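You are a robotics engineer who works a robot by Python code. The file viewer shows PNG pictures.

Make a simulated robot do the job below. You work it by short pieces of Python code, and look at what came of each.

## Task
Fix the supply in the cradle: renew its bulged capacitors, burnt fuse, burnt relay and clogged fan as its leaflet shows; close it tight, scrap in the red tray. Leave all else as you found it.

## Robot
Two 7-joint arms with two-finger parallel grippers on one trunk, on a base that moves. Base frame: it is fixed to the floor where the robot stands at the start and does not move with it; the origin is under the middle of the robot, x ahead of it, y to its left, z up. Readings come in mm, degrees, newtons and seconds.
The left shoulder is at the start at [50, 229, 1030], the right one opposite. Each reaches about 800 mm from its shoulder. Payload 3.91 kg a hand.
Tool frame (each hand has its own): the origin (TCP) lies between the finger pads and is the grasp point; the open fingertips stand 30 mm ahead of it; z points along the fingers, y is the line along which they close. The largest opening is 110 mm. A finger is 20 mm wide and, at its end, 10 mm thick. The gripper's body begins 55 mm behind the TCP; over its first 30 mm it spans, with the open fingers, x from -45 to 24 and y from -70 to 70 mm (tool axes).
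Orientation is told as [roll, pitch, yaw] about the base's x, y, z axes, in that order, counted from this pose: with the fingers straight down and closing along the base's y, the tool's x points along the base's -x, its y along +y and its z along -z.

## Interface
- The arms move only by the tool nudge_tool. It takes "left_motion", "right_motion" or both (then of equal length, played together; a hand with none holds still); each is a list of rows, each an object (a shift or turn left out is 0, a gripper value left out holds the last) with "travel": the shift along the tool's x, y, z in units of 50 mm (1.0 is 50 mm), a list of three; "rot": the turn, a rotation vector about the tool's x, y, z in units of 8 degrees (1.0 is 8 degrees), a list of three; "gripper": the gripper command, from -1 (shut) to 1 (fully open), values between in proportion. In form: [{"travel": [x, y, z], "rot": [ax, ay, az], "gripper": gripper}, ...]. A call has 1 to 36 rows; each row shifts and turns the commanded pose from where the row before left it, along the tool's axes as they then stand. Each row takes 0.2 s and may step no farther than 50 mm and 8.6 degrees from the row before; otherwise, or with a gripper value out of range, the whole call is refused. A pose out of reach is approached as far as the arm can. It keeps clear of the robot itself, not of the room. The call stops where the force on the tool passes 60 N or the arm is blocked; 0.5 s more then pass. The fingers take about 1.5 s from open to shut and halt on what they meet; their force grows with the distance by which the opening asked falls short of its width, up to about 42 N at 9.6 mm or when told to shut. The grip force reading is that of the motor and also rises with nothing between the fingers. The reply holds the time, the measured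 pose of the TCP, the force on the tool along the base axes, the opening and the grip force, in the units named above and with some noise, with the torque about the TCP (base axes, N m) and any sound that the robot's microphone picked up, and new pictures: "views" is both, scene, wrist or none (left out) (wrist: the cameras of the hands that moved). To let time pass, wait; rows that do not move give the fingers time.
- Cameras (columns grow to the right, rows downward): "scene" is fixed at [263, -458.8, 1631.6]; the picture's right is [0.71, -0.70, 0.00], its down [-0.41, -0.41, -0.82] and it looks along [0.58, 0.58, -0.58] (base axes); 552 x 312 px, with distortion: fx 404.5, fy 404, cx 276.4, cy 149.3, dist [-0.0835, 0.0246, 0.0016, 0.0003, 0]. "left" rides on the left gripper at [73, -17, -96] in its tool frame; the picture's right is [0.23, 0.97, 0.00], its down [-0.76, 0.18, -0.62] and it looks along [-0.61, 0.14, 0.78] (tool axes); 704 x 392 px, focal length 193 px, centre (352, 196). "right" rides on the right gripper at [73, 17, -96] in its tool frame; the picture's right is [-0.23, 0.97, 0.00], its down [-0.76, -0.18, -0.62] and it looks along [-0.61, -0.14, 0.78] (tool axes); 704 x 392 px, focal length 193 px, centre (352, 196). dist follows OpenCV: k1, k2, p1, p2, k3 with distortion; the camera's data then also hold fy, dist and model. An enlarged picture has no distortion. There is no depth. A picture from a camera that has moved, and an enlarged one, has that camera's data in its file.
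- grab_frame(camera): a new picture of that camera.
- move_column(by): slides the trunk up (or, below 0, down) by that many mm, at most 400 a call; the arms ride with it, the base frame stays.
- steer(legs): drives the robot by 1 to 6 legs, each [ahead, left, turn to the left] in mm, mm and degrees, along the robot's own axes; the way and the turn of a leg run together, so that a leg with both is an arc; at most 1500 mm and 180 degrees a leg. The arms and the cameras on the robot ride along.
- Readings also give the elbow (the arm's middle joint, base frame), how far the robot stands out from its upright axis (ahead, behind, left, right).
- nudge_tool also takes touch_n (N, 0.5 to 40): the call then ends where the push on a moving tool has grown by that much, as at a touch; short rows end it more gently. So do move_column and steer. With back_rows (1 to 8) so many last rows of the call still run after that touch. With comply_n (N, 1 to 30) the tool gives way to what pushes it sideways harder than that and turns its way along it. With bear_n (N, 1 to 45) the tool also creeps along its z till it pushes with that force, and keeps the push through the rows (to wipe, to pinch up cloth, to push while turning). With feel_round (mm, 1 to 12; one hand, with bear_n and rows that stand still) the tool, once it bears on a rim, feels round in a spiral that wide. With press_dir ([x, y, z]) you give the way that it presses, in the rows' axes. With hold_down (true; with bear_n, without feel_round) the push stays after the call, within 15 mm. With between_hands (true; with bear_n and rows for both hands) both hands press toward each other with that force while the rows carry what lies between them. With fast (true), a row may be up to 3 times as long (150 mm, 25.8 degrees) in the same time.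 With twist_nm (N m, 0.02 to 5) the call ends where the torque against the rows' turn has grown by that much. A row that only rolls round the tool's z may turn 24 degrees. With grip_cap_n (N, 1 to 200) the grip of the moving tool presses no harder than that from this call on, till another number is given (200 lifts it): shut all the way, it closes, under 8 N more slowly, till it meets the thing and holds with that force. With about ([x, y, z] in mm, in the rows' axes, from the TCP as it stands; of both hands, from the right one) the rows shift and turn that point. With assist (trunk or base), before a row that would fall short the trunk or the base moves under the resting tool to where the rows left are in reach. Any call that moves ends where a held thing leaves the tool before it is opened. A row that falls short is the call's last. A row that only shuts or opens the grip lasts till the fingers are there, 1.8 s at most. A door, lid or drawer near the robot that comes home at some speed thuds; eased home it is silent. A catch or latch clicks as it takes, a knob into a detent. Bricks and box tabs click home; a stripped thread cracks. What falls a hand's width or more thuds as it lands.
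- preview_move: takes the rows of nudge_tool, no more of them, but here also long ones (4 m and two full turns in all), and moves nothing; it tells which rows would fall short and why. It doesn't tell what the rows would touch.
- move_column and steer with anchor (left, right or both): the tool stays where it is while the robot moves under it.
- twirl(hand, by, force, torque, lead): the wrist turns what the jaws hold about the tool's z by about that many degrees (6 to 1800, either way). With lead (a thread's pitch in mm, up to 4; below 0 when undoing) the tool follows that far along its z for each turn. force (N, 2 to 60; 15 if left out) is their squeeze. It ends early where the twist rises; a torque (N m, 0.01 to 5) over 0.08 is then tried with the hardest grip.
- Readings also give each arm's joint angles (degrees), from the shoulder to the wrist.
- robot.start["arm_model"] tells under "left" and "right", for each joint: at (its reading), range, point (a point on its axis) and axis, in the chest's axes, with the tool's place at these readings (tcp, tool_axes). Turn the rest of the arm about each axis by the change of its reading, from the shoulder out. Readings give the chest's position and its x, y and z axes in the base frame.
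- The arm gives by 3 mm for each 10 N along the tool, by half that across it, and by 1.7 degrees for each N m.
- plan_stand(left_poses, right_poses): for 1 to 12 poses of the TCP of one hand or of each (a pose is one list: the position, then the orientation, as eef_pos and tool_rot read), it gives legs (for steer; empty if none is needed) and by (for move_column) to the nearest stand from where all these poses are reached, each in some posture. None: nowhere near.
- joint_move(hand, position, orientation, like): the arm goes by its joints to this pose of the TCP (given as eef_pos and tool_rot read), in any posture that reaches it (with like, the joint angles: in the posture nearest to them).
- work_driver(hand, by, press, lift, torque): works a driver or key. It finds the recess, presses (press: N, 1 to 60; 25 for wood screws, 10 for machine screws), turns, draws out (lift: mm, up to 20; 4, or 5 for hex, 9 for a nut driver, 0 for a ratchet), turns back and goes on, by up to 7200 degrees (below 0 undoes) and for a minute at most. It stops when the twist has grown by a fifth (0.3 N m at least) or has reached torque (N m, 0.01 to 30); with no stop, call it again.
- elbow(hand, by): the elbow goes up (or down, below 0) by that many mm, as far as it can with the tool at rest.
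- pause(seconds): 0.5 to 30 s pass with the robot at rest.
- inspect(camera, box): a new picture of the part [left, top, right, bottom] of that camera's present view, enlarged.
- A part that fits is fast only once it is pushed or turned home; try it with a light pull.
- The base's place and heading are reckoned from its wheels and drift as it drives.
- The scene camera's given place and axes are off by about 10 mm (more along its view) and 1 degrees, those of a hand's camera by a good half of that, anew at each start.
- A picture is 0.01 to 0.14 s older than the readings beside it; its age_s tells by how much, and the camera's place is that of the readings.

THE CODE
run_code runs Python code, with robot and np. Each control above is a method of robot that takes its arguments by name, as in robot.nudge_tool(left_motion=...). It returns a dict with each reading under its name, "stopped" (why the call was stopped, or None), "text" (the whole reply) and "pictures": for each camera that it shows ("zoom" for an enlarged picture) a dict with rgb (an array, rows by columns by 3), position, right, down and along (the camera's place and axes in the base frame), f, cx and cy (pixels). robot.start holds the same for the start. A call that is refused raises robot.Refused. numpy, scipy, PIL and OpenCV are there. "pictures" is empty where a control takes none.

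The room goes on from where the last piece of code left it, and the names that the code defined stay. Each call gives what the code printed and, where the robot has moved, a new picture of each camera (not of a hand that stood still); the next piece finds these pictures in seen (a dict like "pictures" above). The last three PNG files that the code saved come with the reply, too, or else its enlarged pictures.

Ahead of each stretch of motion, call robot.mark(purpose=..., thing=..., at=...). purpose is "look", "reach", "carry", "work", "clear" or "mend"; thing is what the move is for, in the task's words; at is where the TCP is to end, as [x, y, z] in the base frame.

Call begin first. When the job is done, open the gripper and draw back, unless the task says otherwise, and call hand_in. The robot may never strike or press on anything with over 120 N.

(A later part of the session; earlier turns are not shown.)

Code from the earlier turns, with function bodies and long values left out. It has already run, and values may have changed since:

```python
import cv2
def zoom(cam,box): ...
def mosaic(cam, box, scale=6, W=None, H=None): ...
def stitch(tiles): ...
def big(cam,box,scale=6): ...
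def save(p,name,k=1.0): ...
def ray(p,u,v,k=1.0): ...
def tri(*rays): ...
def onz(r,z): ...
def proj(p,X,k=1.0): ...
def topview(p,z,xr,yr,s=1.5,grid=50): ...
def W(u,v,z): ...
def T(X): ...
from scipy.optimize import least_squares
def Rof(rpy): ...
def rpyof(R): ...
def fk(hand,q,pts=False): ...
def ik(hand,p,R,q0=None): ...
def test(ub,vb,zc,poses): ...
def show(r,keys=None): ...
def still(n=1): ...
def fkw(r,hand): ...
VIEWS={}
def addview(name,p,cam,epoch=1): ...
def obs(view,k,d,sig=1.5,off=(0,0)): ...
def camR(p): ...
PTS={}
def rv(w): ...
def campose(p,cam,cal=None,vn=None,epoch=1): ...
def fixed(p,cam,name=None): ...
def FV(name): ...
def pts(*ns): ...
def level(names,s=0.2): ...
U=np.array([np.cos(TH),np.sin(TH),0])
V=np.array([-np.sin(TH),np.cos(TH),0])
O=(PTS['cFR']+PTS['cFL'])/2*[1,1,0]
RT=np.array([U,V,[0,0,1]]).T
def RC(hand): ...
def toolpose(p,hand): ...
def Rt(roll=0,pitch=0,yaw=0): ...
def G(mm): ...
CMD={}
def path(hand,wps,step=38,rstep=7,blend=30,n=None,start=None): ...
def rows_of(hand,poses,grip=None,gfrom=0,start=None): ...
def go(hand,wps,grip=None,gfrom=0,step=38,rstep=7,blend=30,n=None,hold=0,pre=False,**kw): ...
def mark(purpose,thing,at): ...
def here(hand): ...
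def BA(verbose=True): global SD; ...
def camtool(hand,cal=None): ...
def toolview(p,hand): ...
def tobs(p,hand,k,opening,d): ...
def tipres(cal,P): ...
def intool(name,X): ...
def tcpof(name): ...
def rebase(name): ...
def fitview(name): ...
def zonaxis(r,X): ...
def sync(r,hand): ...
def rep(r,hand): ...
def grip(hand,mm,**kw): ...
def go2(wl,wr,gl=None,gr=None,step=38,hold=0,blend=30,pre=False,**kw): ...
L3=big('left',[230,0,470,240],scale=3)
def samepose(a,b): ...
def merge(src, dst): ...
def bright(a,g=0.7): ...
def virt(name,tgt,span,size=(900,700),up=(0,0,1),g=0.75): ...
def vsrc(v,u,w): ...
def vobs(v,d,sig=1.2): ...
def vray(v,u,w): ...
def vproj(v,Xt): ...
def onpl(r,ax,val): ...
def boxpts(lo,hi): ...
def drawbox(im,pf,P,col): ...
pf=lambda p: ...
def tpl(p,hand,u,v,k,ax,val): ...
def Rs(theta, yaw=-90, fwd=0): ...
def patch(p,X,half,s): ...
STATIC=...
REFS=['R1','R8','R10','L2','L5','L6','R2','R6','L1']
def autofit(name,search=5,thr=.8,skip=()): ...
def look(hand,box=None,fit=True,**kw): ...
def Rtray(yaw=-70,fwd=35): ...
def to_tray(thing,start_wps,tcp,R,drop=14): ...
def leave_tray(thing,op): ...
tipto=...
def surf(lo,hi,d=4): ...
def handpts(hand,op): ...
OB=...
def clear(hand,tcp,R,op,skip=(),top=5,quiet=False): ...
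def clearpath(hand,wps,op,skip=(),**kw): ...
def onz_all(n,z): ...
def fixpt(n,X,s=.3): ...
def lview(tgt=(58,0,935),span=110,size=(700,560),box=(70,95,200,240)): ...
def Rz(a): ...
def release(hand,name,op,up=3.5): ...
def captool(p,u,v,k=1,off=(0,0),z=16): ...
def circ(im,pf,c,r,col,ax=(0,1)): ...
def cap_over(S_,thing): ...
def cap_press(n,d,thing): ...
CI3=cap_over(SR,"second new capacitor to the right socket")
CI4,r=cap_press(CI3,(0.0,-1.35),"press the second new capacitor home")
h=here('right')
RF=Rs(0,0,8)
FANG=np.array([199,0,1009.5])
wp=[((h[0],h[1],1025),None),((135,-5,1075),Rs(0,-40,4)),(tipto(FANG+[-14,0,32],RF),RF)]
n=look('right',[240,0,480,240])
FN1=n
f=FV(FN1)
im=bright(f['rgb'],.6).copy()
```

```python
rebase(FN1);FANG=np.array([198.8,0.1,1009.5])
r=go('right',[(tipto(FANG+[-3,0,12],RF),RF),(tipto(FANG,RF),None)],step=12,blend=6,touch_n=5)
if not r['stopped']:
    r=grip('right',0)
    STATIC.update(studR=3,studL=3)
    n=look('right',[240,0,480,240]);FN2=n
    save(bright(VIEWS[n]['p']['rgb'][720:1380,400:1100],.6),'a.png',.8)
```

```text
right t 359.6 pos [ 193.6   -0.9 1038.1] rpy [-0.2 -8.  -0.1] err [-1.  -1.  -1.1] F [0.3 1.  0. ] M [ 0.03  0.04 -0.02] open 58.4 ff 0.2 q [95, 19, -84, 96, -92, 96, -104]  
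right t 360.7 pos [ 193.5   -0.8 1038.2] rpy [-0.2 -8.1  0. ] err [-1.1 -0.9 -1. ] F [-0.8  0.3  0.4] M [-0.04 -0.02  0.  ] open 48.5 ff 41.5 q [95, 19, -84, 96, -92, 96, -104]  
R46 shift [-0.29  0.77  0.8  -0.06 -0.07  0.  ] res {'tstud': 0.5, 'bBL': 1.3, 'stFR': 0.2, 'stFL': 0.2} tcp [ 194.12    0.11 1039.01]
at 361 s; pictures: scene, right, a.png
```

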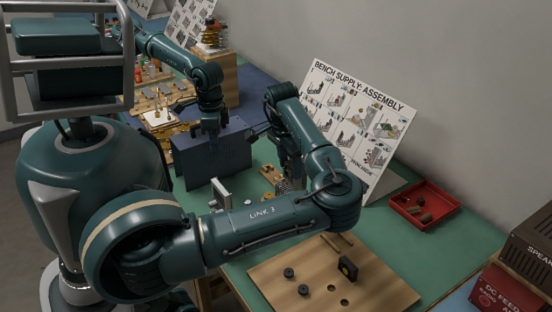

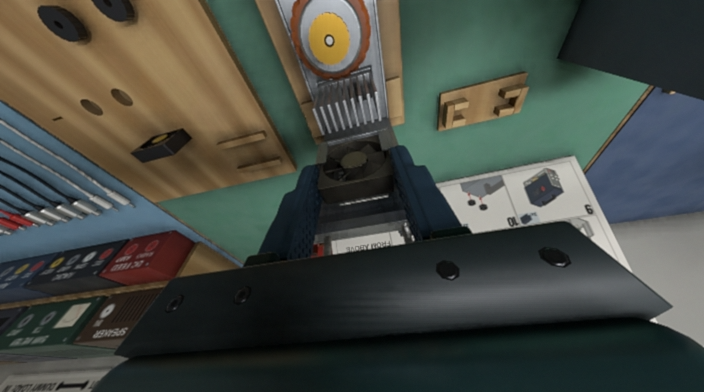

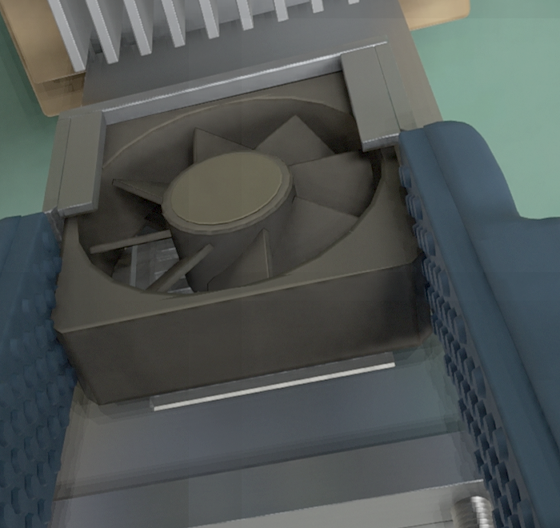

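```python
rebase(FN2);h=here('right');FAN_OLD=tcpof(FN2)
mark("work","pull the clogged fan",h+[0,0,33])
r=go('right',[(h+[-0.2,0,33],None)],step=5,touch_n=25)
p=fixed(big('scene',[380,175,470,230]),'scene')
def topT(p,z,ur,vr,s=4):
    us=np.arange(ur[1],ur[0],-1/s);vs=np.arange(vr[1],vr[0],-1/s);Vv,Uu=np.meshgrid(vs,us)
    P=O+Uu[...,None]*U+Vv[...,None]*V+[0,0,z]-np.array(p['position']);a=P@p['along']
    im=bright(cv2.remap(p['rgb'],(P@p['right']/a*p['f']+p['cx']).astype(np.float32),(P@p['down']/a*p['f']+p['cy']).astype(np.float32),cv2.INTER_CUBIC),.65).copy()
    for u in range(int(ur[0]//20+1)*20,int(ur[1]),20): y=int((ur[1]-u)*s);cv2.line(im,(0,y),(12,y),(255,255,0));cv2.putText(im,str(u),(14,y+4),0,.4,(255,255,255))
    for v in range(int(vr[0]//20+1)*20,int(vr[1]),20): x=int((vr[1]-v)*s);cv2.line(im,(x,0),(x,12),(255,255,0));cv2.putText(im,str(v),(x-16,24),0,.4,(255,255,255))
    return im
save(topT(p,868,(430,630),(-260,-90),3),'a.png')
```

```text
right t 362.7 pos [ 192.3    0.6 1073.2] rpy [-0.1 -8.1  0. ] err [-1.6  0.5  1.2] F [ 0.2  0.2 -0.2] M [ 0.02  0.01 -0.01] open 48.5 ff 41.9 q [98, 18, -82, 94, -89, 99, -104]
at 363 s; pictures: scene, right, a.png
```

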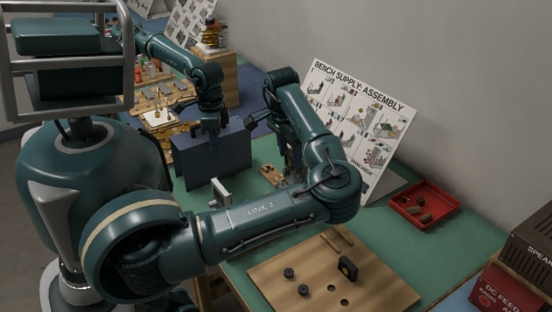

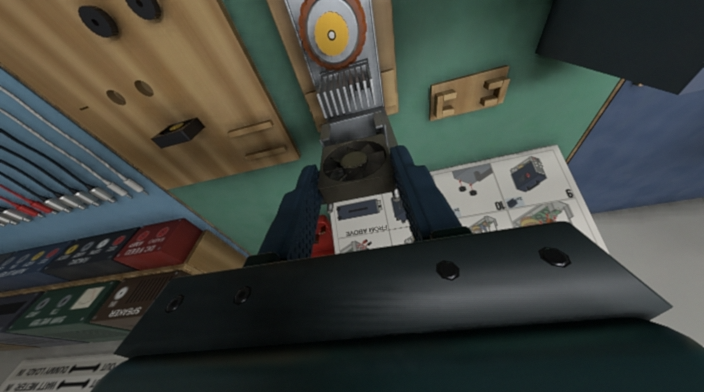

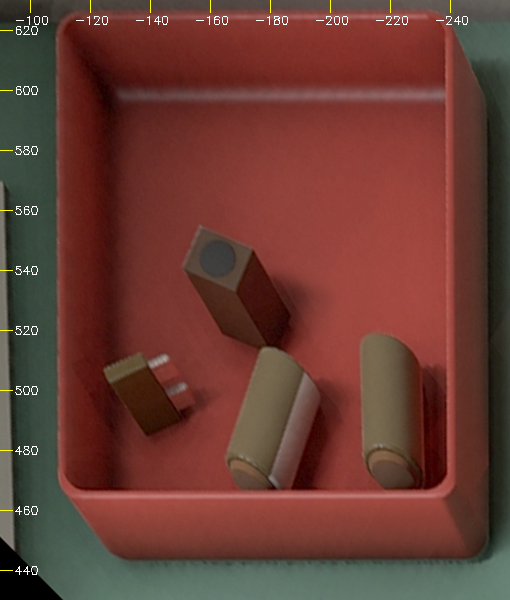

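```python
OB.pop('ofan');OB['s4']=((513,-187,865),(536,-163,887))
Rr=Rs(-7,0,52);tr=tipto((544,-213,895),Rr);c=clear('right',tr,Rr,55)
t0,R0_=FAN_OLD;fanp=(np.array([W(*q) for q in boxpts((195.7,-24.8,976.5),(210.6,24.8,1025.7))])-t0)@R0_;q=np.array(tr)+fanp@(RT.T@Rr).T;print(q.min(0),q.max(0))
h=here('right');wp=[(h+[-14,0,22],None),((180,-130,1095),Rs(0,0,14)),((tr[0]-60,tr[1],tr[2]+85),Rr),((tr[0],tr[1],tr[2]+9),Rr)]
clearpath('right',wp,49,blend=16)
t=robot.preview_move(right_motion=rows_of('right',path('right',wp+[(tr,None)],40,blend=16)))['text'];print(t)
if c[0]>0.5 and 'every row' in t:
    mark("carry","clogged fan to the red tray",tr)
    r=go('right',wp,blend=16,step=40)
    r=go('right',[((tr[0],tr[1],tr[2]-7),None)],step=4,touch_n=2.5)
```

```text
[(-1.6, 'finger-1', 'trayR'), (1.3, 'finger1', 's4'), (19.3, 'finger1', 'trayfloor'), (20.5, 'finger-1', 's1'), (22.3, 'finger1', 'table')]
[ 528.5  -241.76  867.92] [ 577.78 -186.43  917.13]
path [((7.3, 'finger-1', 'trayR'), 15), ((14.9, 'finger1', 'stud'), 0), ((15.4, 'finger1', 's4'), 14)]
every row is in reach
at 363 s; pictures: scene
```

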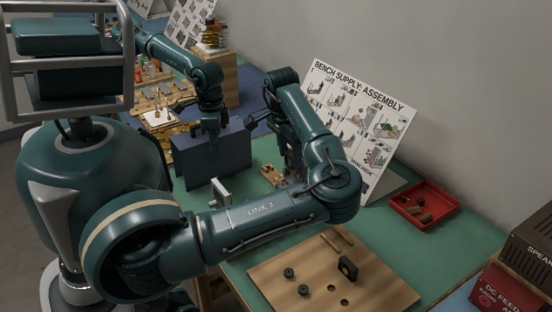

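```python
Rr=Rs(-3,0,52);tr=tipto((546,-212,899),Rr);c=clear('right',tr,Rr,55)
q=np.array(tr)+fanp@(RT.T@Rr).T;print(q.min(0),q.max(0))
wp=[(h+[-14,0,22],None),((180,-130,1095),Rs(0,0,14)),((tr[0]-60,tr[1],tr[2]+85),Rr),((tr[0],tr[1],tr[2]+10),Rr)]
t=robot.preview_move(right_motion=rows_of('right',path('right',wp+[(tr,None)],40,blend=16)))['text'];print(t)
if c[0]>0.5 and 'every row' in t:
    mark("carry","clogged fan to the red tray",tr)
    r=go('right',wp,blend=16,step=40)
    r=go('right',[((tr[0],tr[1],tr[2]-1),None)],step=4,touch_n=2.5)
    h=here('right');mark("clear","clogged fan",(h[0]-40,h[1],h[2]+60));grip('right',56)
```

```text
[(1.1, 'finger-1', 'trayR'), (5.7, 'finger1', 's4'), (24.8, 'finger-1', 's1'), (24.9, 'finger1', 'trayfloor'), (26.8, 'finger1', 's3')]
[ 531.78 -238.53  872.87] [ 578.58 -186.44  920.12]
every row is in reach
right t 366.2 pos [ 523.8 -210.3  928.5] rpy [ -3.  -51.9   0.1] err [1.4 0.2 1.1] F [ 0.5 -0.3  0. ] M [-0.01  0.01 -0.02] open 48.5 ff 42.3 q [78, 13, -86, 28, -124, 33, -148]  
right t 367.4 pos [ 521.7 -210.8  917.3] rpy [ -2.9 -51.9  -0.1] err [-0.7 -0.3  0.9] F [ 0.2  0.  -1. ] M [-0.01  0.02  0.01] open 48.5 ff 41.4 q [77, 12, -86, 27, -124, 32, -148]  
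right t 368.0 pos [ 521.7 -210.8  917.2] rpy [ -2.9 -51.9  -0.1] err [-0.7 -0.3  0.8] F [-0.6  0.2  0.5] M [-0.01 -0.01 -0.04] open 55.4 ff 0.1 q [77, 12, -86, 27, -124, 32, -148]
at 368 s; pictures: scene, right
```

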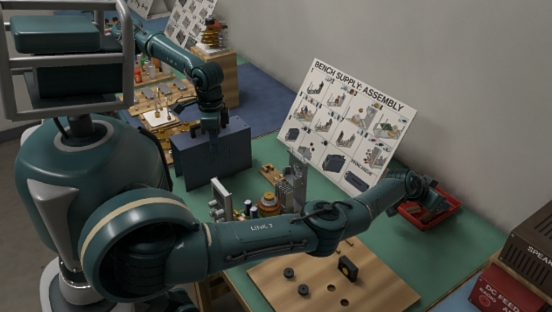

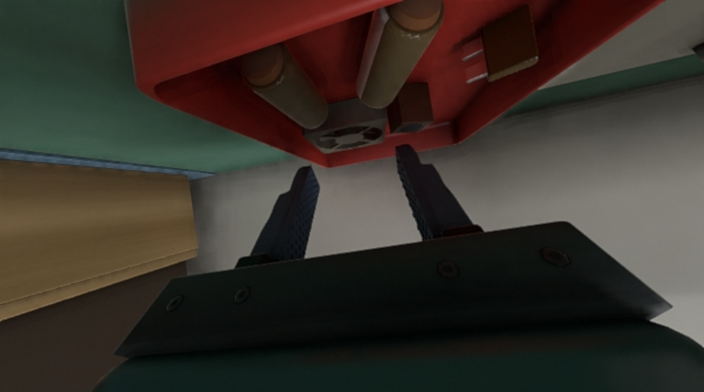

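```python
NFANG=np.array([185.3,-244.3,895.3]);h=here('right')
wp=[((h[0]-25,h[1],h[2]+55),None),((300,-235,1000),Rs(0,0,25)),(tipto(NFANG+[0,0,62],RF),RF),(tipto(NFANG+[0,0,30],RF),RF)]
clearpath('right',wp,56,blend=18)
mark("reach","new fan",tipto(NFANG,RF))
r=go('right',wp,grip=60,gfrom=3,blend=18,step=40,hold=1)
n=look('right',[220,0,480,215]);FN3=n
f=FV(n);im=bright(f['rgb'],.6).copy()
drawbox(im,lambda p:proj(f,W(*p)),boxpts((182.65,-244.3-24.2,911.7),(197.55,-244.3+24.2,911.8)),(255,0,0))
save(im[700:1200,520:1120],'a.png',1)
```

```text
path [((13.4, 'finger-1', 'nfan'), 11), ((17.6, 'finger-1', 'trayR'), 0), ((24.4, 'finger1', 'nfan'), 10)]
right t 370.8 pos [ 179.5 -244.   953.9] rpy [-0.  -8.3 -0.1] err [-1.7  0.3 -1.1] F [-0.1  0.5 -0.1] M [-0.02  0.03 -0.01] open 59.3 ff 0.1 q [84, 61, -86, 113, -100, 84, -129]  
R47 too few landmarks ['bBL']
at 371 s; pictures: scene, right, a.png
```

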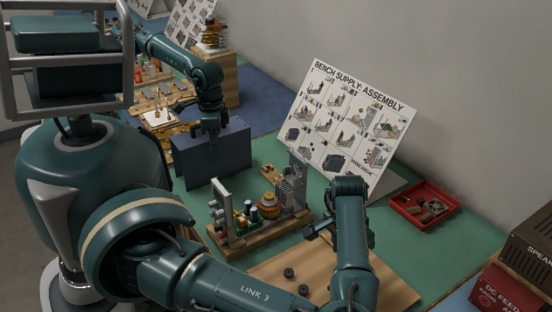

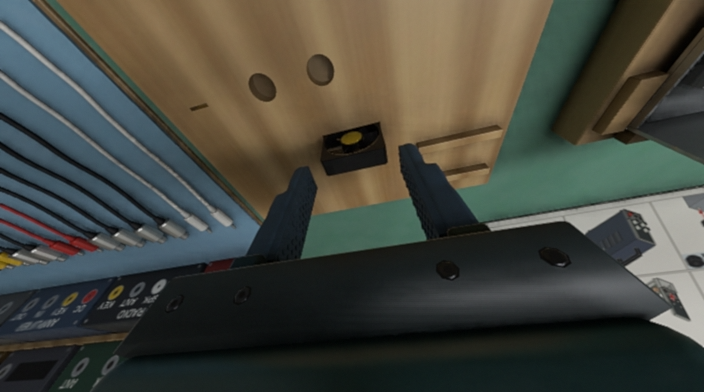

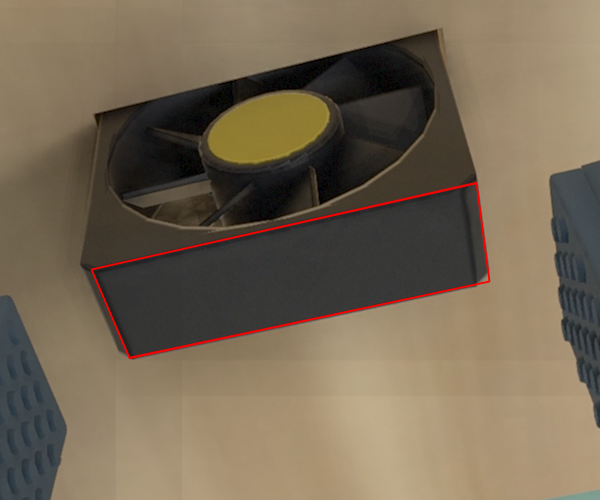

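```python
rebase(FN3);NFANG=np.array([185.3,-245.0,895.4])
r=go('right',[(tipto(NFANG,RF),RF)],step=14)
r=grip('right',0)
P=big('right',[285,120,420,215]);PO=VIEWS[FN2]['p']
def crop_norm(p,x0,x1,y0,y1): return p['rgb'][int(p['cy']+y0):int(p['cy']+y1),int(p['cx']+x0):int(p['cx']+x1)]
A=bright(crop_norm(P,-260,300,-330,90),.6);Bq=bright(crop_norm(PO,-260,300,-330,90),.6);save(np.hstack([Bq,A]),'a.png',.9)
```

```text
right t 372.1 pos [ 180.9 -245.1  926. ] rpy [-0.  -8.3 -0.1] err [-0.2 -0.1  0.9] F [ 0.   0.4 -0.1] M [ 0.03  0.03 -0.02] open 59.3 ff 0.0 q [83, 61, -90, 112, -102, 80, -128]  
right t 373.0 pos [ 181.  -245.2  926. ] rpy [-0.  -8.3 -0.1] err [-0.1 -0.2  0.9] F [-1.5  0.3 -0.4] M [0.01 0.   0.02] open 48.8 ff 41.4 q [83, 61, -90, 112, -102, 80, -128]
at 373 s; pictures: scene, right, a.png
```

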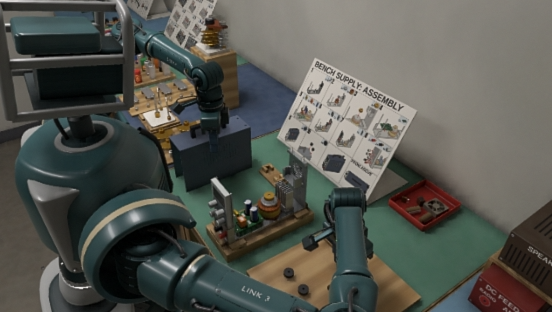

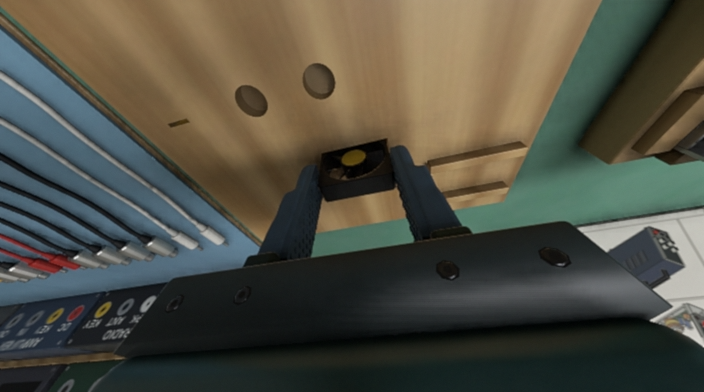

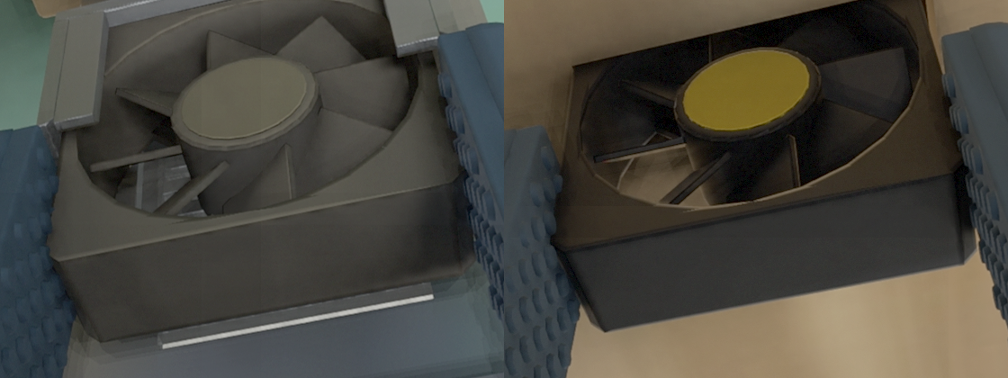

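```python
OB.pop('nfan');FT=T(FAN_OLD[0]);print(FT)
mark("carry","new fan to its pocket",FT)
h=here('right');wp=[((h[0],h[1],1000),None),((172,-120,1095),None),(FT+[-16,0,48],None),(FT+[-3,0,32],None)]
clearpath('right',wp,49,blend=14)
r=go('right',wp,blend=14,step=34,hold=2)
n=look('right',[240,0,480,240]);FN4=n
f=FV(n);im=bright(f['rgb'],.6).copy();save(im[620:1200,440:1100],'a.png',1.1)
```

```text
[ 194.12    0.11 1039.01]
path [((5.3, 'finger-1', 'ledge'), 10), ((12.6, 'finger-1', 'ledge'), 9), ((22.0, 'finger1', 'stud'), 8)]
right t 375.9 pos [ 190.1   -0.4 1070.1] rpy [-0.  -7.9  0.2] err [-1.  -0.5 -0.9] F [-0.  -0.5 -0.1] M [0. 0. 0.] open 48.8 ff 41.8 q [100, 19, -84, 95, -88, 97, -104]  
R48 shift [-1.34  0.1   0.44 -0.02  0.06  0.  ] res {'tstud': 0.2, 'bBL': 0.7, 'stFR': 0.3, 'stFL': 0.2} tcp [ 190.77   -0.54 1070.89]
at 376 s; pictures: scene, right, a.png
```

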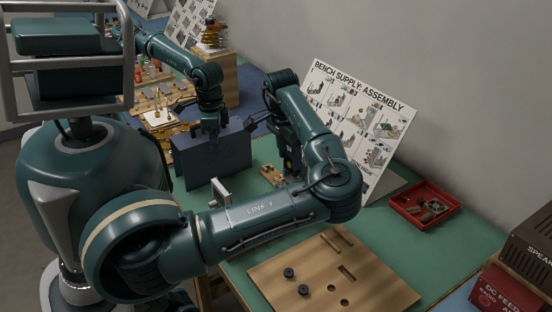

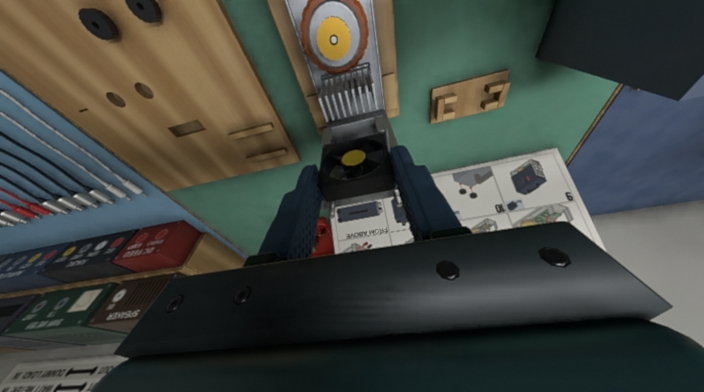

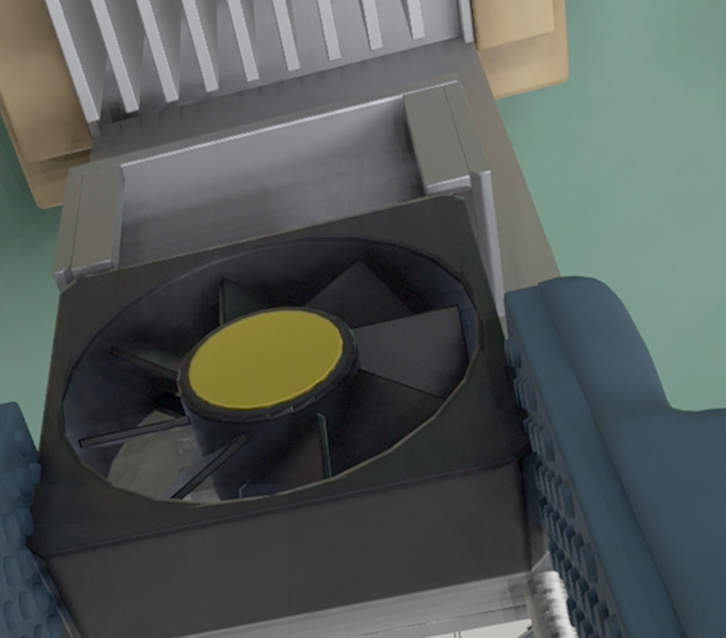

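```python
f2=FV(FN2);f4=FV(FN4)
M=[onpl(ray(f2,400+a/.8,720+b/.8),2,1025.7) for a,b in((411,257),(66,334),(422,342))]+[onpl(ray(f2,400+226/.8,720+188/.8),0,195.4)]
M=np.array(M);print(M)
uv=np.array([(440+a/1.1,620+b/1.1) for a,b in((515,461),(43,557),(531,573),(265,360))])
s=least_squares(lambda d:np.r_[np.concatenate([proj(f4,W(*(m+d)))-q for m,q in zip(M,uv)]),(d[2]-31.3)/0.4],[-4,0,31.]);print(s.x,s.fun.round(1))
dF=s.x
print('bottom front edge',[onpl(ray(f4,440+a/1.1,620+b/1.1),0,195.7+dF[0]) for a,b in((458,197),(75,279))])
print('lips',[onpl(ray(f4,440+a/1.1,620+b/1.1),2,1003.3) for a,b in((426,186),(470,176),(491,172),(481,176),(113,260),(56,274),(66,272))])
save(np.zeros((8,8,3),np.uint8),'n.png')
```

```text
[[ 195.6   23.2 1025.7]
 [ 197.   -23.5 1025.7]
 [ 211.2   23.4 1025.7]
 [ 195.4   -0.  1002.5]]
[-3.62 -0.87 30.87] [ 0.9 -4.7  0.4  3.3  0.1 -0.1 -1.5  2.2 -1.1]
bottom front edge [array([ 192.1,   23.9, 1007.6]), array([ 192.1,  -24.3, 1006.2])]
lips [array([ 192. ,   20.6, 1003.3]), array([ 192.1,   26. , 1003.3]), array([ 192.2,   28.5, 1003.3]), array([ 192.4,   27.3, 1003.3]), array([ 192.3,  -19.5, 1003.3]), array([ 192.4,  -27.2, 1003.3]), array([ 192.4,  -25.8, 1003.3])]
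at 376 s; pictures: n.png
```

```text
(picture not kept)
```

```python
rebase(FN4);h=here('right');p=h+[3.4,0.8,0]
mark("work","slide the new fan into its pocket",p+[0,0,-31])
r=go('right',[(p+[0,0,-1],None),(p+[0,0,-34],None)],step=4,blend=0,touch_n=10)
n=look('right',[240,0,480,240]);FN5=n
A=bright(crop_norm(VIEWS[n]['p'],-260,300,-400,90),.6);Bq=bright(crop_norm(PO,-260,300,-400,90),.6);save(np.hstack([Bq,A]),'a.png',.8)
```

```text
right t 378.3 pos [ 193.9   -0.9 1040.4] rpy [ 0.  -8.1  0.1] err [-0.2 -1.2  3.5] F [0.6 0.  4.3] M [ 0.01 -0.1   0.02] open 48.8 ff 42.3 q [97, 19, -86, 96, -91, 94, -104]  
R49 shift [ 0.81  0.93  0.79 -0.02 -0.03 -0.02] res {'tstud': 0.4, 'bBL': 0.8, 'stFR': 0.1, 'stFL': 0.1} tcp [ 194.24    0.85 1040.54]
at 378 s; pictures: scene, right, a.png
```

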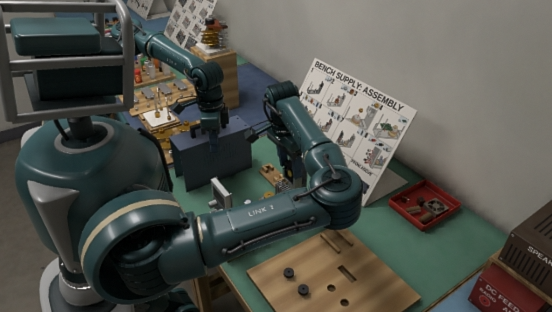

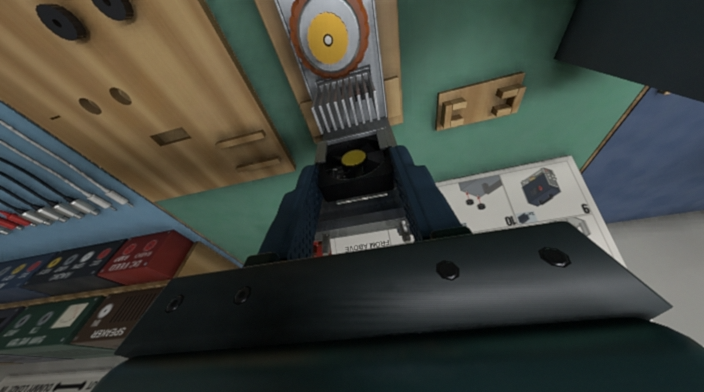

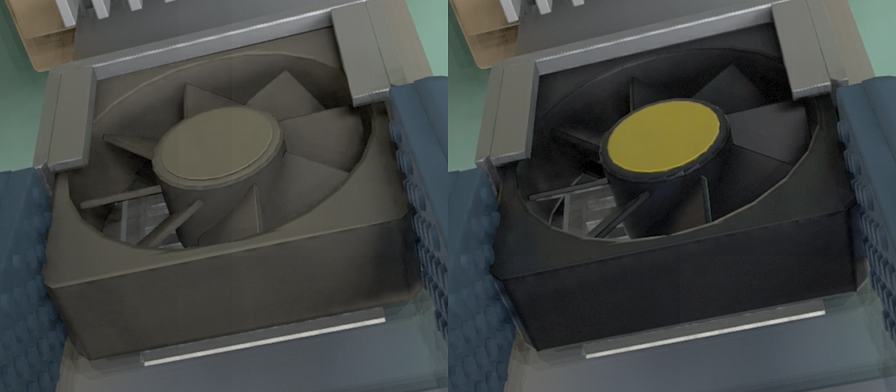

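```python
h=here('right');mark("clear","new fan",h+[-18,0,50]);release('right',FN5,58,up=3)
OB['fan']=((195.7,-24.8,977),(210.6,24.8,1025.7))
h=here('right');addview('Lp',big('left',[70,95,200,240]),'left');autofit('Lp');rebase('Lp')
wr=[(h+[-8,0,20],None),(h+[-20,0,58],None),((130,-150,1095),Rt(yaw=15)),((80,-200,1060),Rt(yaw=30))]
wl=[((86,202,1092),None),((108,275,1100),Rt()),((108,275,1085),None)]
clearpath('right',wr,58,blend=12);clearpath('left',wl,36,blend=12)
mark("reach","handle of the cover",(108,275,1057))
n_=max(len(path('left',wl,32,blend=12)),len(path('right',wr,32,blend=12)))
pl=path('left',wl,32,blend=12,n=n_);pr=path('right',wr,32,blend=12,n=n_);pl+=[pl[-1]];pr+=[pr[-1]]
r=robot.nudge_tool(left_motion=rows_of('left',pl,36,gfrom=3),right_motion=rows_of('right',pr,36,gfrom=4))
CMD['left']=list(pl[-1]);CMD['right']=list(pr[-1]);rep(r,'left');rep(r,'right')
n=look('left',[200,0,480,215],fit=False);LC1=n
save(bright(VIEWS[n]['p']['rgb'],.75),'a.png',.45)
n=look('right',[380,20,704,290]);RW=n
save(virt(n,(110,0,975),300,(800,560)),'b.png')
```

```text
right t 379.0 pos [ 194.5    2.  1041.4] rpy [ 0.  -8.1  0.1] err [0.3 1.1 0.6] F [-0.6  0.3 -0.1] M [-0.01  0.02 -0.01] open 57.8 ff 0.0 q [97, 19, -86, 96, -90, 94, -104]  
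Lp shift [-0.11 -0.04 -1.07  0.06 -0.02  0.03] res {'mR': 0.3, 'mL': 0.2, 'smR': 0.4, 'smL': 0.2, 'sm1': 0.1, 'pegFL': 0.4, 'pegBL': 0.3, 'pegFR': 0.4, 'nut1': 0.2, 'nut2': 0.3} tcp [  84.18  199.82 1030.9 ]
path [((5.4, 'finger-1', 'fan'), 0), ((24.9, 'finger1', 'stud'), 1), ((39.8, 'finger1', 'stud'), 2)]
path [((9.7, 'finger1', 'cover'), 0), ((12.0, 'finger1', 'handle'), 7), ((19.1, 'finger1', 'handle'), 3)]
left t 381.7 pos [ 107.7  276.1 1086.7] rpy [-0.2 -0.3  0.1] err [-0.3  1.1  1.7] F [ 0.1  0.2 -0.4] M [ 0.03 -0.04  0.03] open 35.3 ff 0.0 q [127, 61, -109, 120, -68, 93, -123]  
right t 381.7 pos [  79.8 -199.2 1059.7] rpy [-0.  -0.3 29.9] err [-0.2  0.8 -0.3] F [ 0.1  0.2 -0.1] M [0.   0.03 0.02] open 35.7 ff 0.1 q [99, 61, -80, 127, -76, 101, -143]  
R51 shift [-0.31 -0.11 -0.22 -0.01 -0.02  0.12] res {'mR': 0.4, 'mL': 0.4, 'smR': 0.6, 'smL': 0.7, 'pegBR': 1.2, 'bFL': 1.4} tcp [  79.96 -199.59 1058.88]
at 382 s; pictures: scene, right, left, a.png, b.png
```

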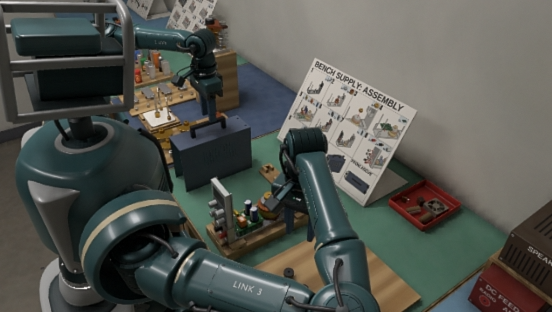

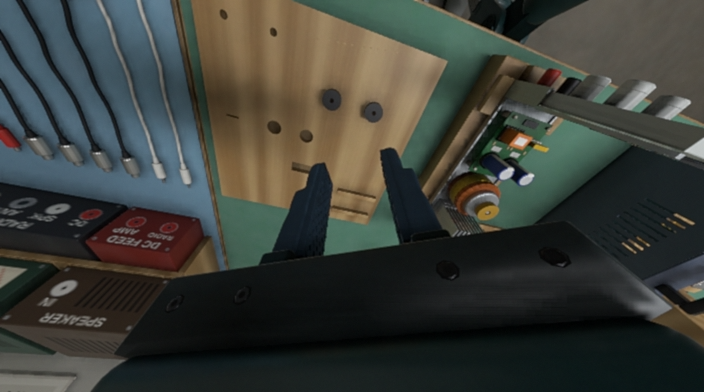

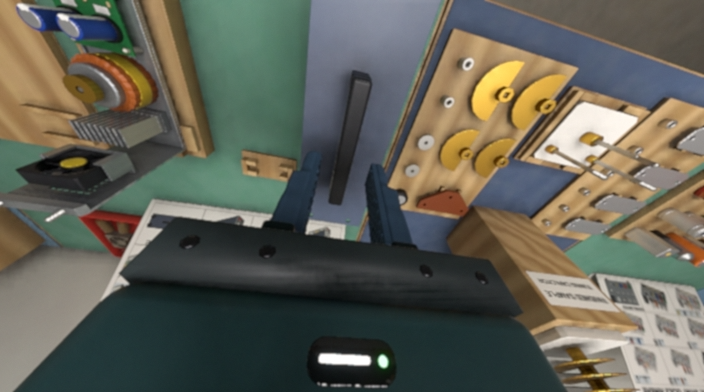

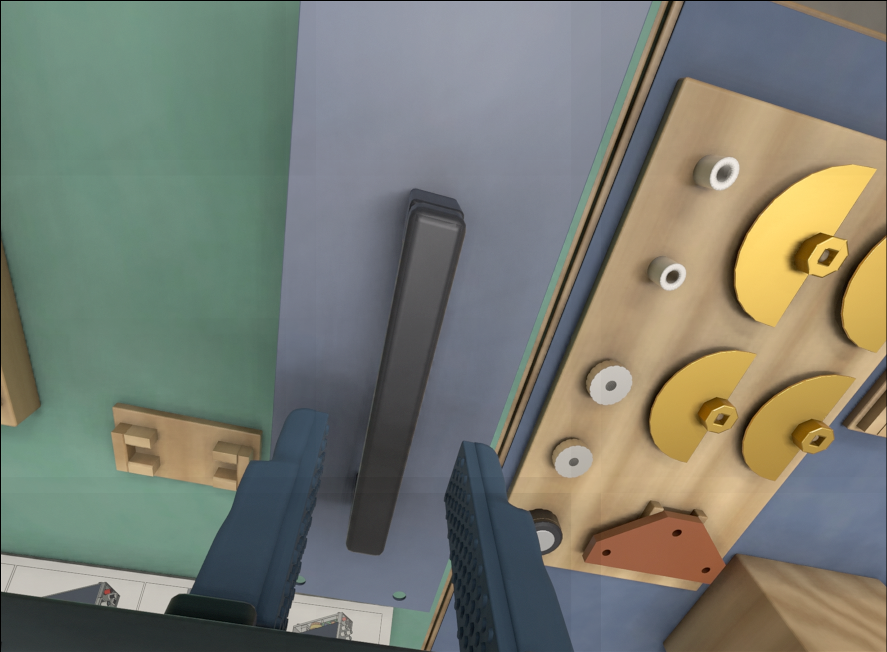

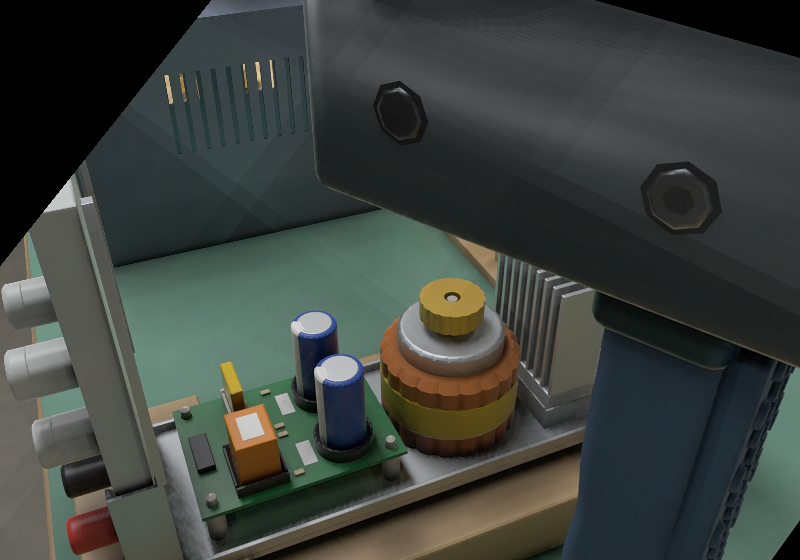

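```python
obs(LC1,.45,dict(stFR=(115,407),stFL=(261,431)),1.2);fitview(LC1);rebase(LC1)
f=FV(LC1);m=[T(PTS[k]) for k in('hF','hB','cBL')];uv=np.array([(438,213),(365,552),(430,611)])/.45
s=least_squares(lambda d:np.r_[np.concatenate([proj(f,W(*(a+d)))-q for a,q in zip(m,uv)]),(d[2]+41.5)/.3],[-5,275,-41.]);print(s.x,s.fun.round(1))
g=np.array([113.3,-0.2,1098])+s.x;print(g,here('left'))
r=go('left',[(g,Rt())],grip=24,step=16)
r=grip('left',0)
LG=big('left',[290,50,410,230],scale=3)
A=bright(crop_norm(LG,-170,200,-400,130),.7);Bq=bright(crop_norm(L3,-170,200,-400,130),.7);save(np.hstack([Bq,A]),'a.png',1)
```

```text
L50 shift [ 0.   -0.84  0.74 -0.05 -0.02 -0.05] res {'stFR': 1.9, 'stFL': 2.8} tcp [ 109.74  274.41 1085.68]
[ -5.93 273.85 -41.51] [-0.2 -0.1  0.   0.8  0.3 -0.9 -0. ]
[ 107.37  273.65 1056.49] [ 109.74  274.41 1085.68]
left t 382.8 pos [ 106.1  275.1 1057.3] rpy [0.2 0.1 0. ] err [-1.2  1.5  0.8] F [-0.3  1.3 -0.1] M [ 0.    0.03 -0.01] open 23.7 ff 0.0 q [125, 62, -112, 122, -72, 89, -122]  
left t 383.6 pos [ 106.1  275.3 1057.4] rpy [0.1 0.1 0. ] err [-1.3  1.7  0.9] F [-0.9  0.9  0.3] M [-0.02 -0.    0.03] open 13.6 ff 42.0 q [125, 62, -112, 122, -72, 89, -122]
at 384 s; pictures: scene, left, a.png
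```

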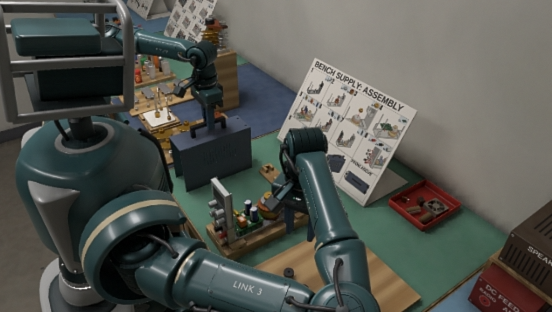

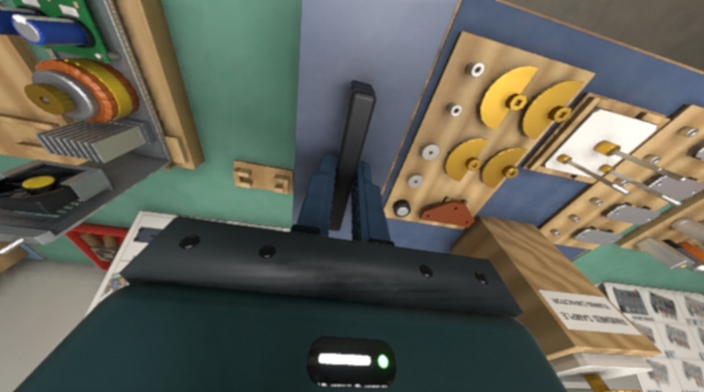

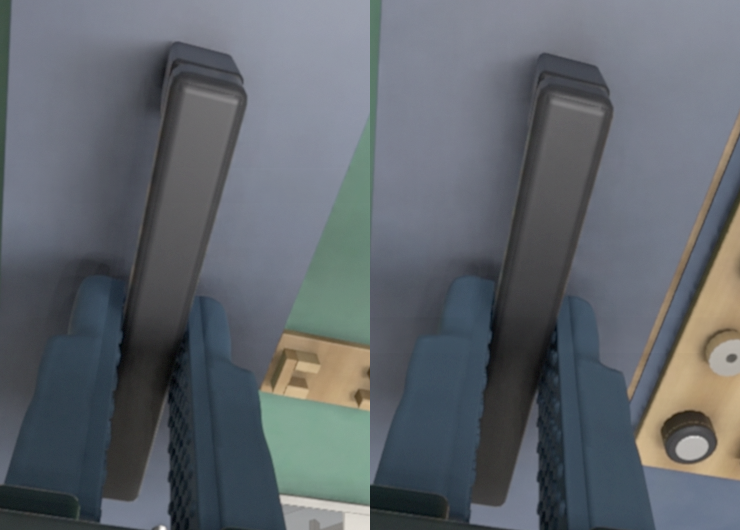

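```python
obs('L3',1,dict(rel=(59,321),bBL=(141,540),stFR=(481,522),stFL=(607,543),lfL=(656,707)),1.2);fitview('L3');print(rpyof(RT.T@tcpof('L3')[1]))
a=tpl(L3,'left',L3['cx']-170+212,L3['cy']-400+88,1,2,12);b=tpl(LG,'left',LG['cx']-170+208,LG['cy']-400+99,1,2,12);print(a,b)
SEAT=T(tcpof('L3')[0])+[b[0]-a[0],0,0];print(SEAT)
mark("carry","the cover onto the supply",SEAT)
h=here('left');wp=[((h[0],h[1],1285),None),((SEAT[0],SEAT[1],1285),None),((SEAT[0],SEAT[1],1253),None)]
r=go('left',wp,blend=18,step=34,hold=2)
n=look('left',[130,0,480,215]);LC2=n;print(rpyof(RT.T@tcpof(n)[1]))
n=look('right',[380,20,704,290]);RW=n
SC=big('scene',[200,95,320,215]);addview('SC',SC,'scene',0)
v1=virt(RW,(10,-38,1050),70,(450,450),g=.55);v2=virt('SC',(10,-5,1050),110,(450,450),g=.55);v3=virt('SC',(215,-10,1050),110,(450,450),g=.55)
save(np.hstack([v1['rgb'],v2['rgb'],v3['rgb']]),'a.png',.9)
```

```text
L3 shift [ 1.02  0.45 -0.17  0.04 -0.03  0.03] res {'rel': 0.3, 'bBL': 0.9, 'stFR': 2.8, 'stFL': 3.0, 'lfL': 0.6} tcp [ 114.36   -0.73 1097.51]
[-0.03 -0.23  0.  ]
[57.7  0.1 12. ] [55.9 -0.1 12. ]
[ 112.56   -0.73 1097.51]
left t 387.7 pos [ 108.7   -0.6 1252.9] rpy [0.1 0.1 0. ] err [-3.9  0.1 -0.1] F [-0.6 -0.1 -3.7] M [-0.01  0.02 -0.03] open 13.6 ff 41.9 q [139, 7, -101, 78, -42, 97, -110]  
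L52 shift [ 0.27  0.53 -0.13  0.06 -0.04 -0.04] res {'nut2': 0.6, 'bBL': 0.4, 'stFL': 0.2} tcp [ 109.55   -1.45 1251.79]
[0.22 0.19 0.05]
R53 shift [-0.28  0.07 -0.21 -0.01 -0.02  0.11] res {'mR': 0.5, 'mL': 0.3, 'smR': 0.5, 'smL': 0.6, 'pegBR': 1.6, 'pegFR': 0.7, 'bFL': 1.7} tcp [  80.36 -199.5  1058.28]
at 388 s; pictures: scene, left, a.png
```

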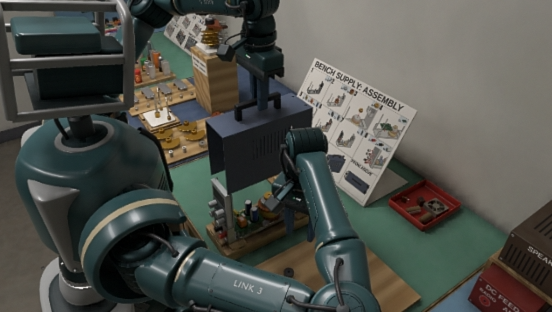

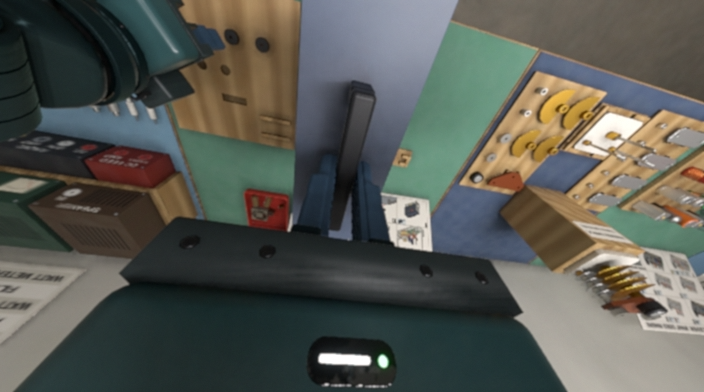

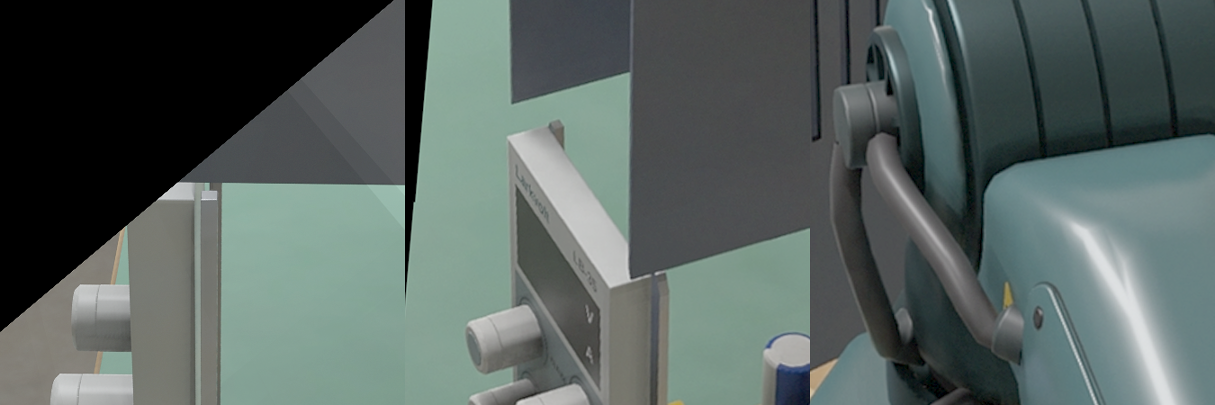

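```python
print([onpl(vray(v2,a/.9,b/.9),0,0.8) for a,b in((107,102),(226,278))],[onpl(vray(v2,a/.9,b/.9),2,1048.4) for a,b in((104,137),(204,293))],onpl(vray(v1,250/.9,184/.9),1,-40.5),onpl(vray(v1,210/.9,191/.9),1,-35))
rebase(LC2);h=here('left');Rc=Rt()
mark("carry","lower the cover onto the supply",SEAT)
r=go('left',[((SEAT[0],-1.0,h[2]-1),Rc),((SEAT[0],-1.0,1215),Rc)],step=5,blend=0,touch_n=5)
n=look('left',[130,0,480,215]);LC3=n;print(rpyof(RT.T@tcpof(n)[1]))
```

```text
[array([   0.8,   40.4, 1054.8]), array([   0.8,  -41.3, 1055.2])] [array([  -3. ,   33.7, 1048.4]), array([  -3.8,  -37.4, 1048.4])] [  18.1  -40.5 1055. ] [  11.2  -35.  1050.7]
left t 390.0 pos [ 114.3    0.4 1214.9] rpy [0.2 0.1 0. ] err [ 1.7  1.4 -0.1] F [-0.2  0.6 -4.5] M [ 0.03  0.01 -0.01] open 13.6 ff 42.0 q [136, 8, -102, 84, -44, 92, -108]  
L54 shift [-0.63  0.16  0.59  0.    0.02 -0.02] res {'nut1': 0.7, 'nut2': 0.3, 'bBL': 0.7, 'stFL': 0.3} tcp [ 114.43   -0.41 1213.7 ]
[ 0.21  0.2  -0.03]
at 390 s; pictures: scene, left, 814_zoom.png, 815_zoom.png, 816_zoom.png
```

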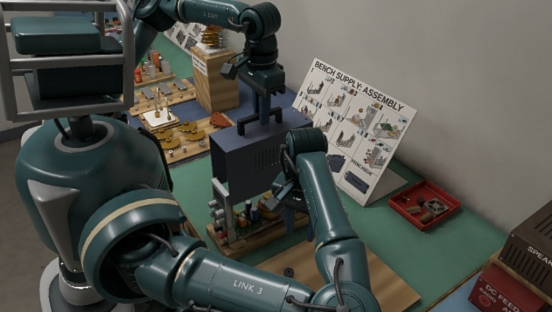

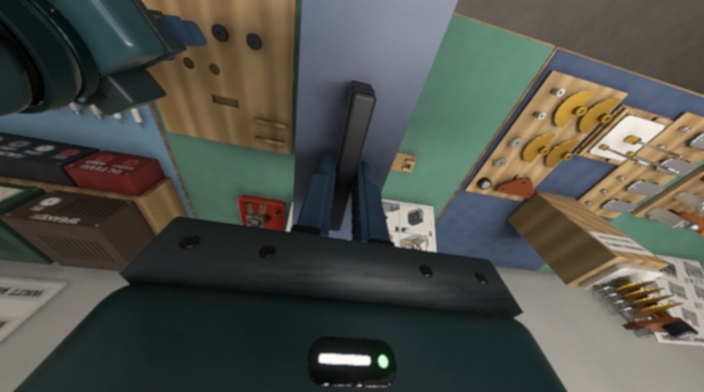

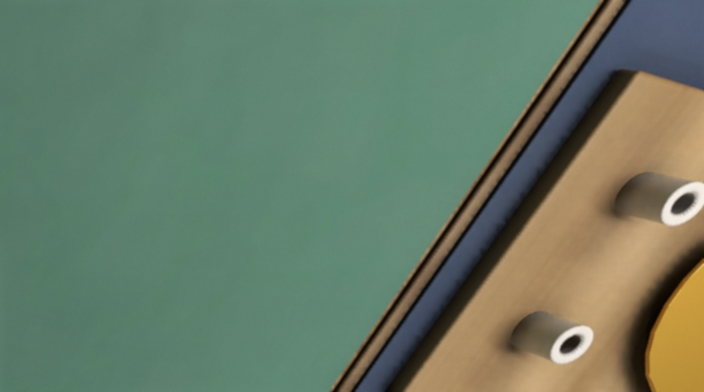

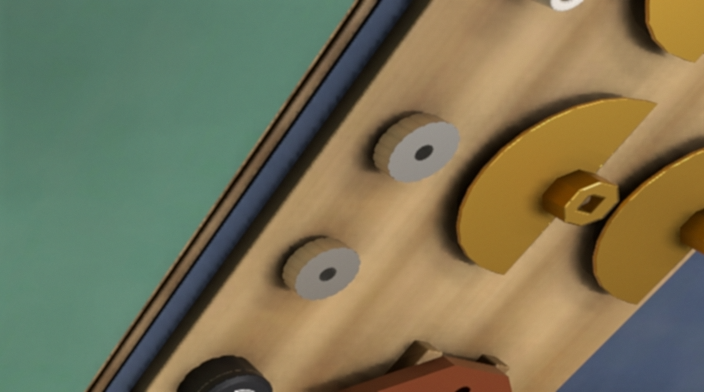

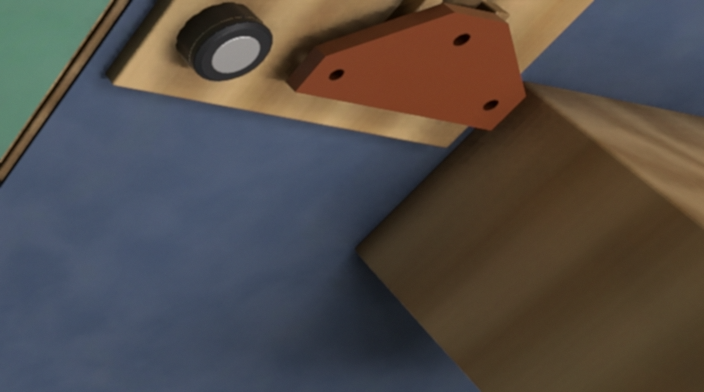

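```python
rebase(LC3);Rc=Rt()
r=go('left',[((SEAT[0]+.3,-0.8,1190),Rc),((SEAT[0]+.3,-0.8,1113),Rc)],step=10,blend=5,touch_n=6)
n=look('left',[130,0,480,250]);LC4=n;print(rpyof(RT.T@tcpof(n)[1]))
addview('SC',big('scene',[200,110,320,255]),'scene',0)
v2=virt('SC',(20,-20,985),230,(450,560),g=.55);v3=virt(n,(216,0,1064),80,(450,560),up=(1,0,0),g=.6)
save(np.hstack([v2['rgb'],v3['rgb']]),'a.png',1)
```

```text
left t 394.6 pos [ 112.5   -0.9 1114.1] rpy [ 0.1 -0.4  0. ] err [-0.4 -0.1  1.1] F [-0.6  2.  -3.5] M [ 0.12 -0.03  0.06] open 13.6 ff 42.0 q [131, 9, -108, 96, -51, 78, -103]  
L55 shift [ 0.07  0.43 -1.56  0.05 -0.02 -0.03] res {'nut1': 1.0, 'nut2': 0.3, 'bBL': 0.7, 'stFR': 9.5, 'stFL': 0.8, 'lfR': 1.1} tcp [ 112.68   -0.98 1113.05]
[ 0.12 -0.29  0.12]
at 395 s; pictures: scene, left, a.png
```

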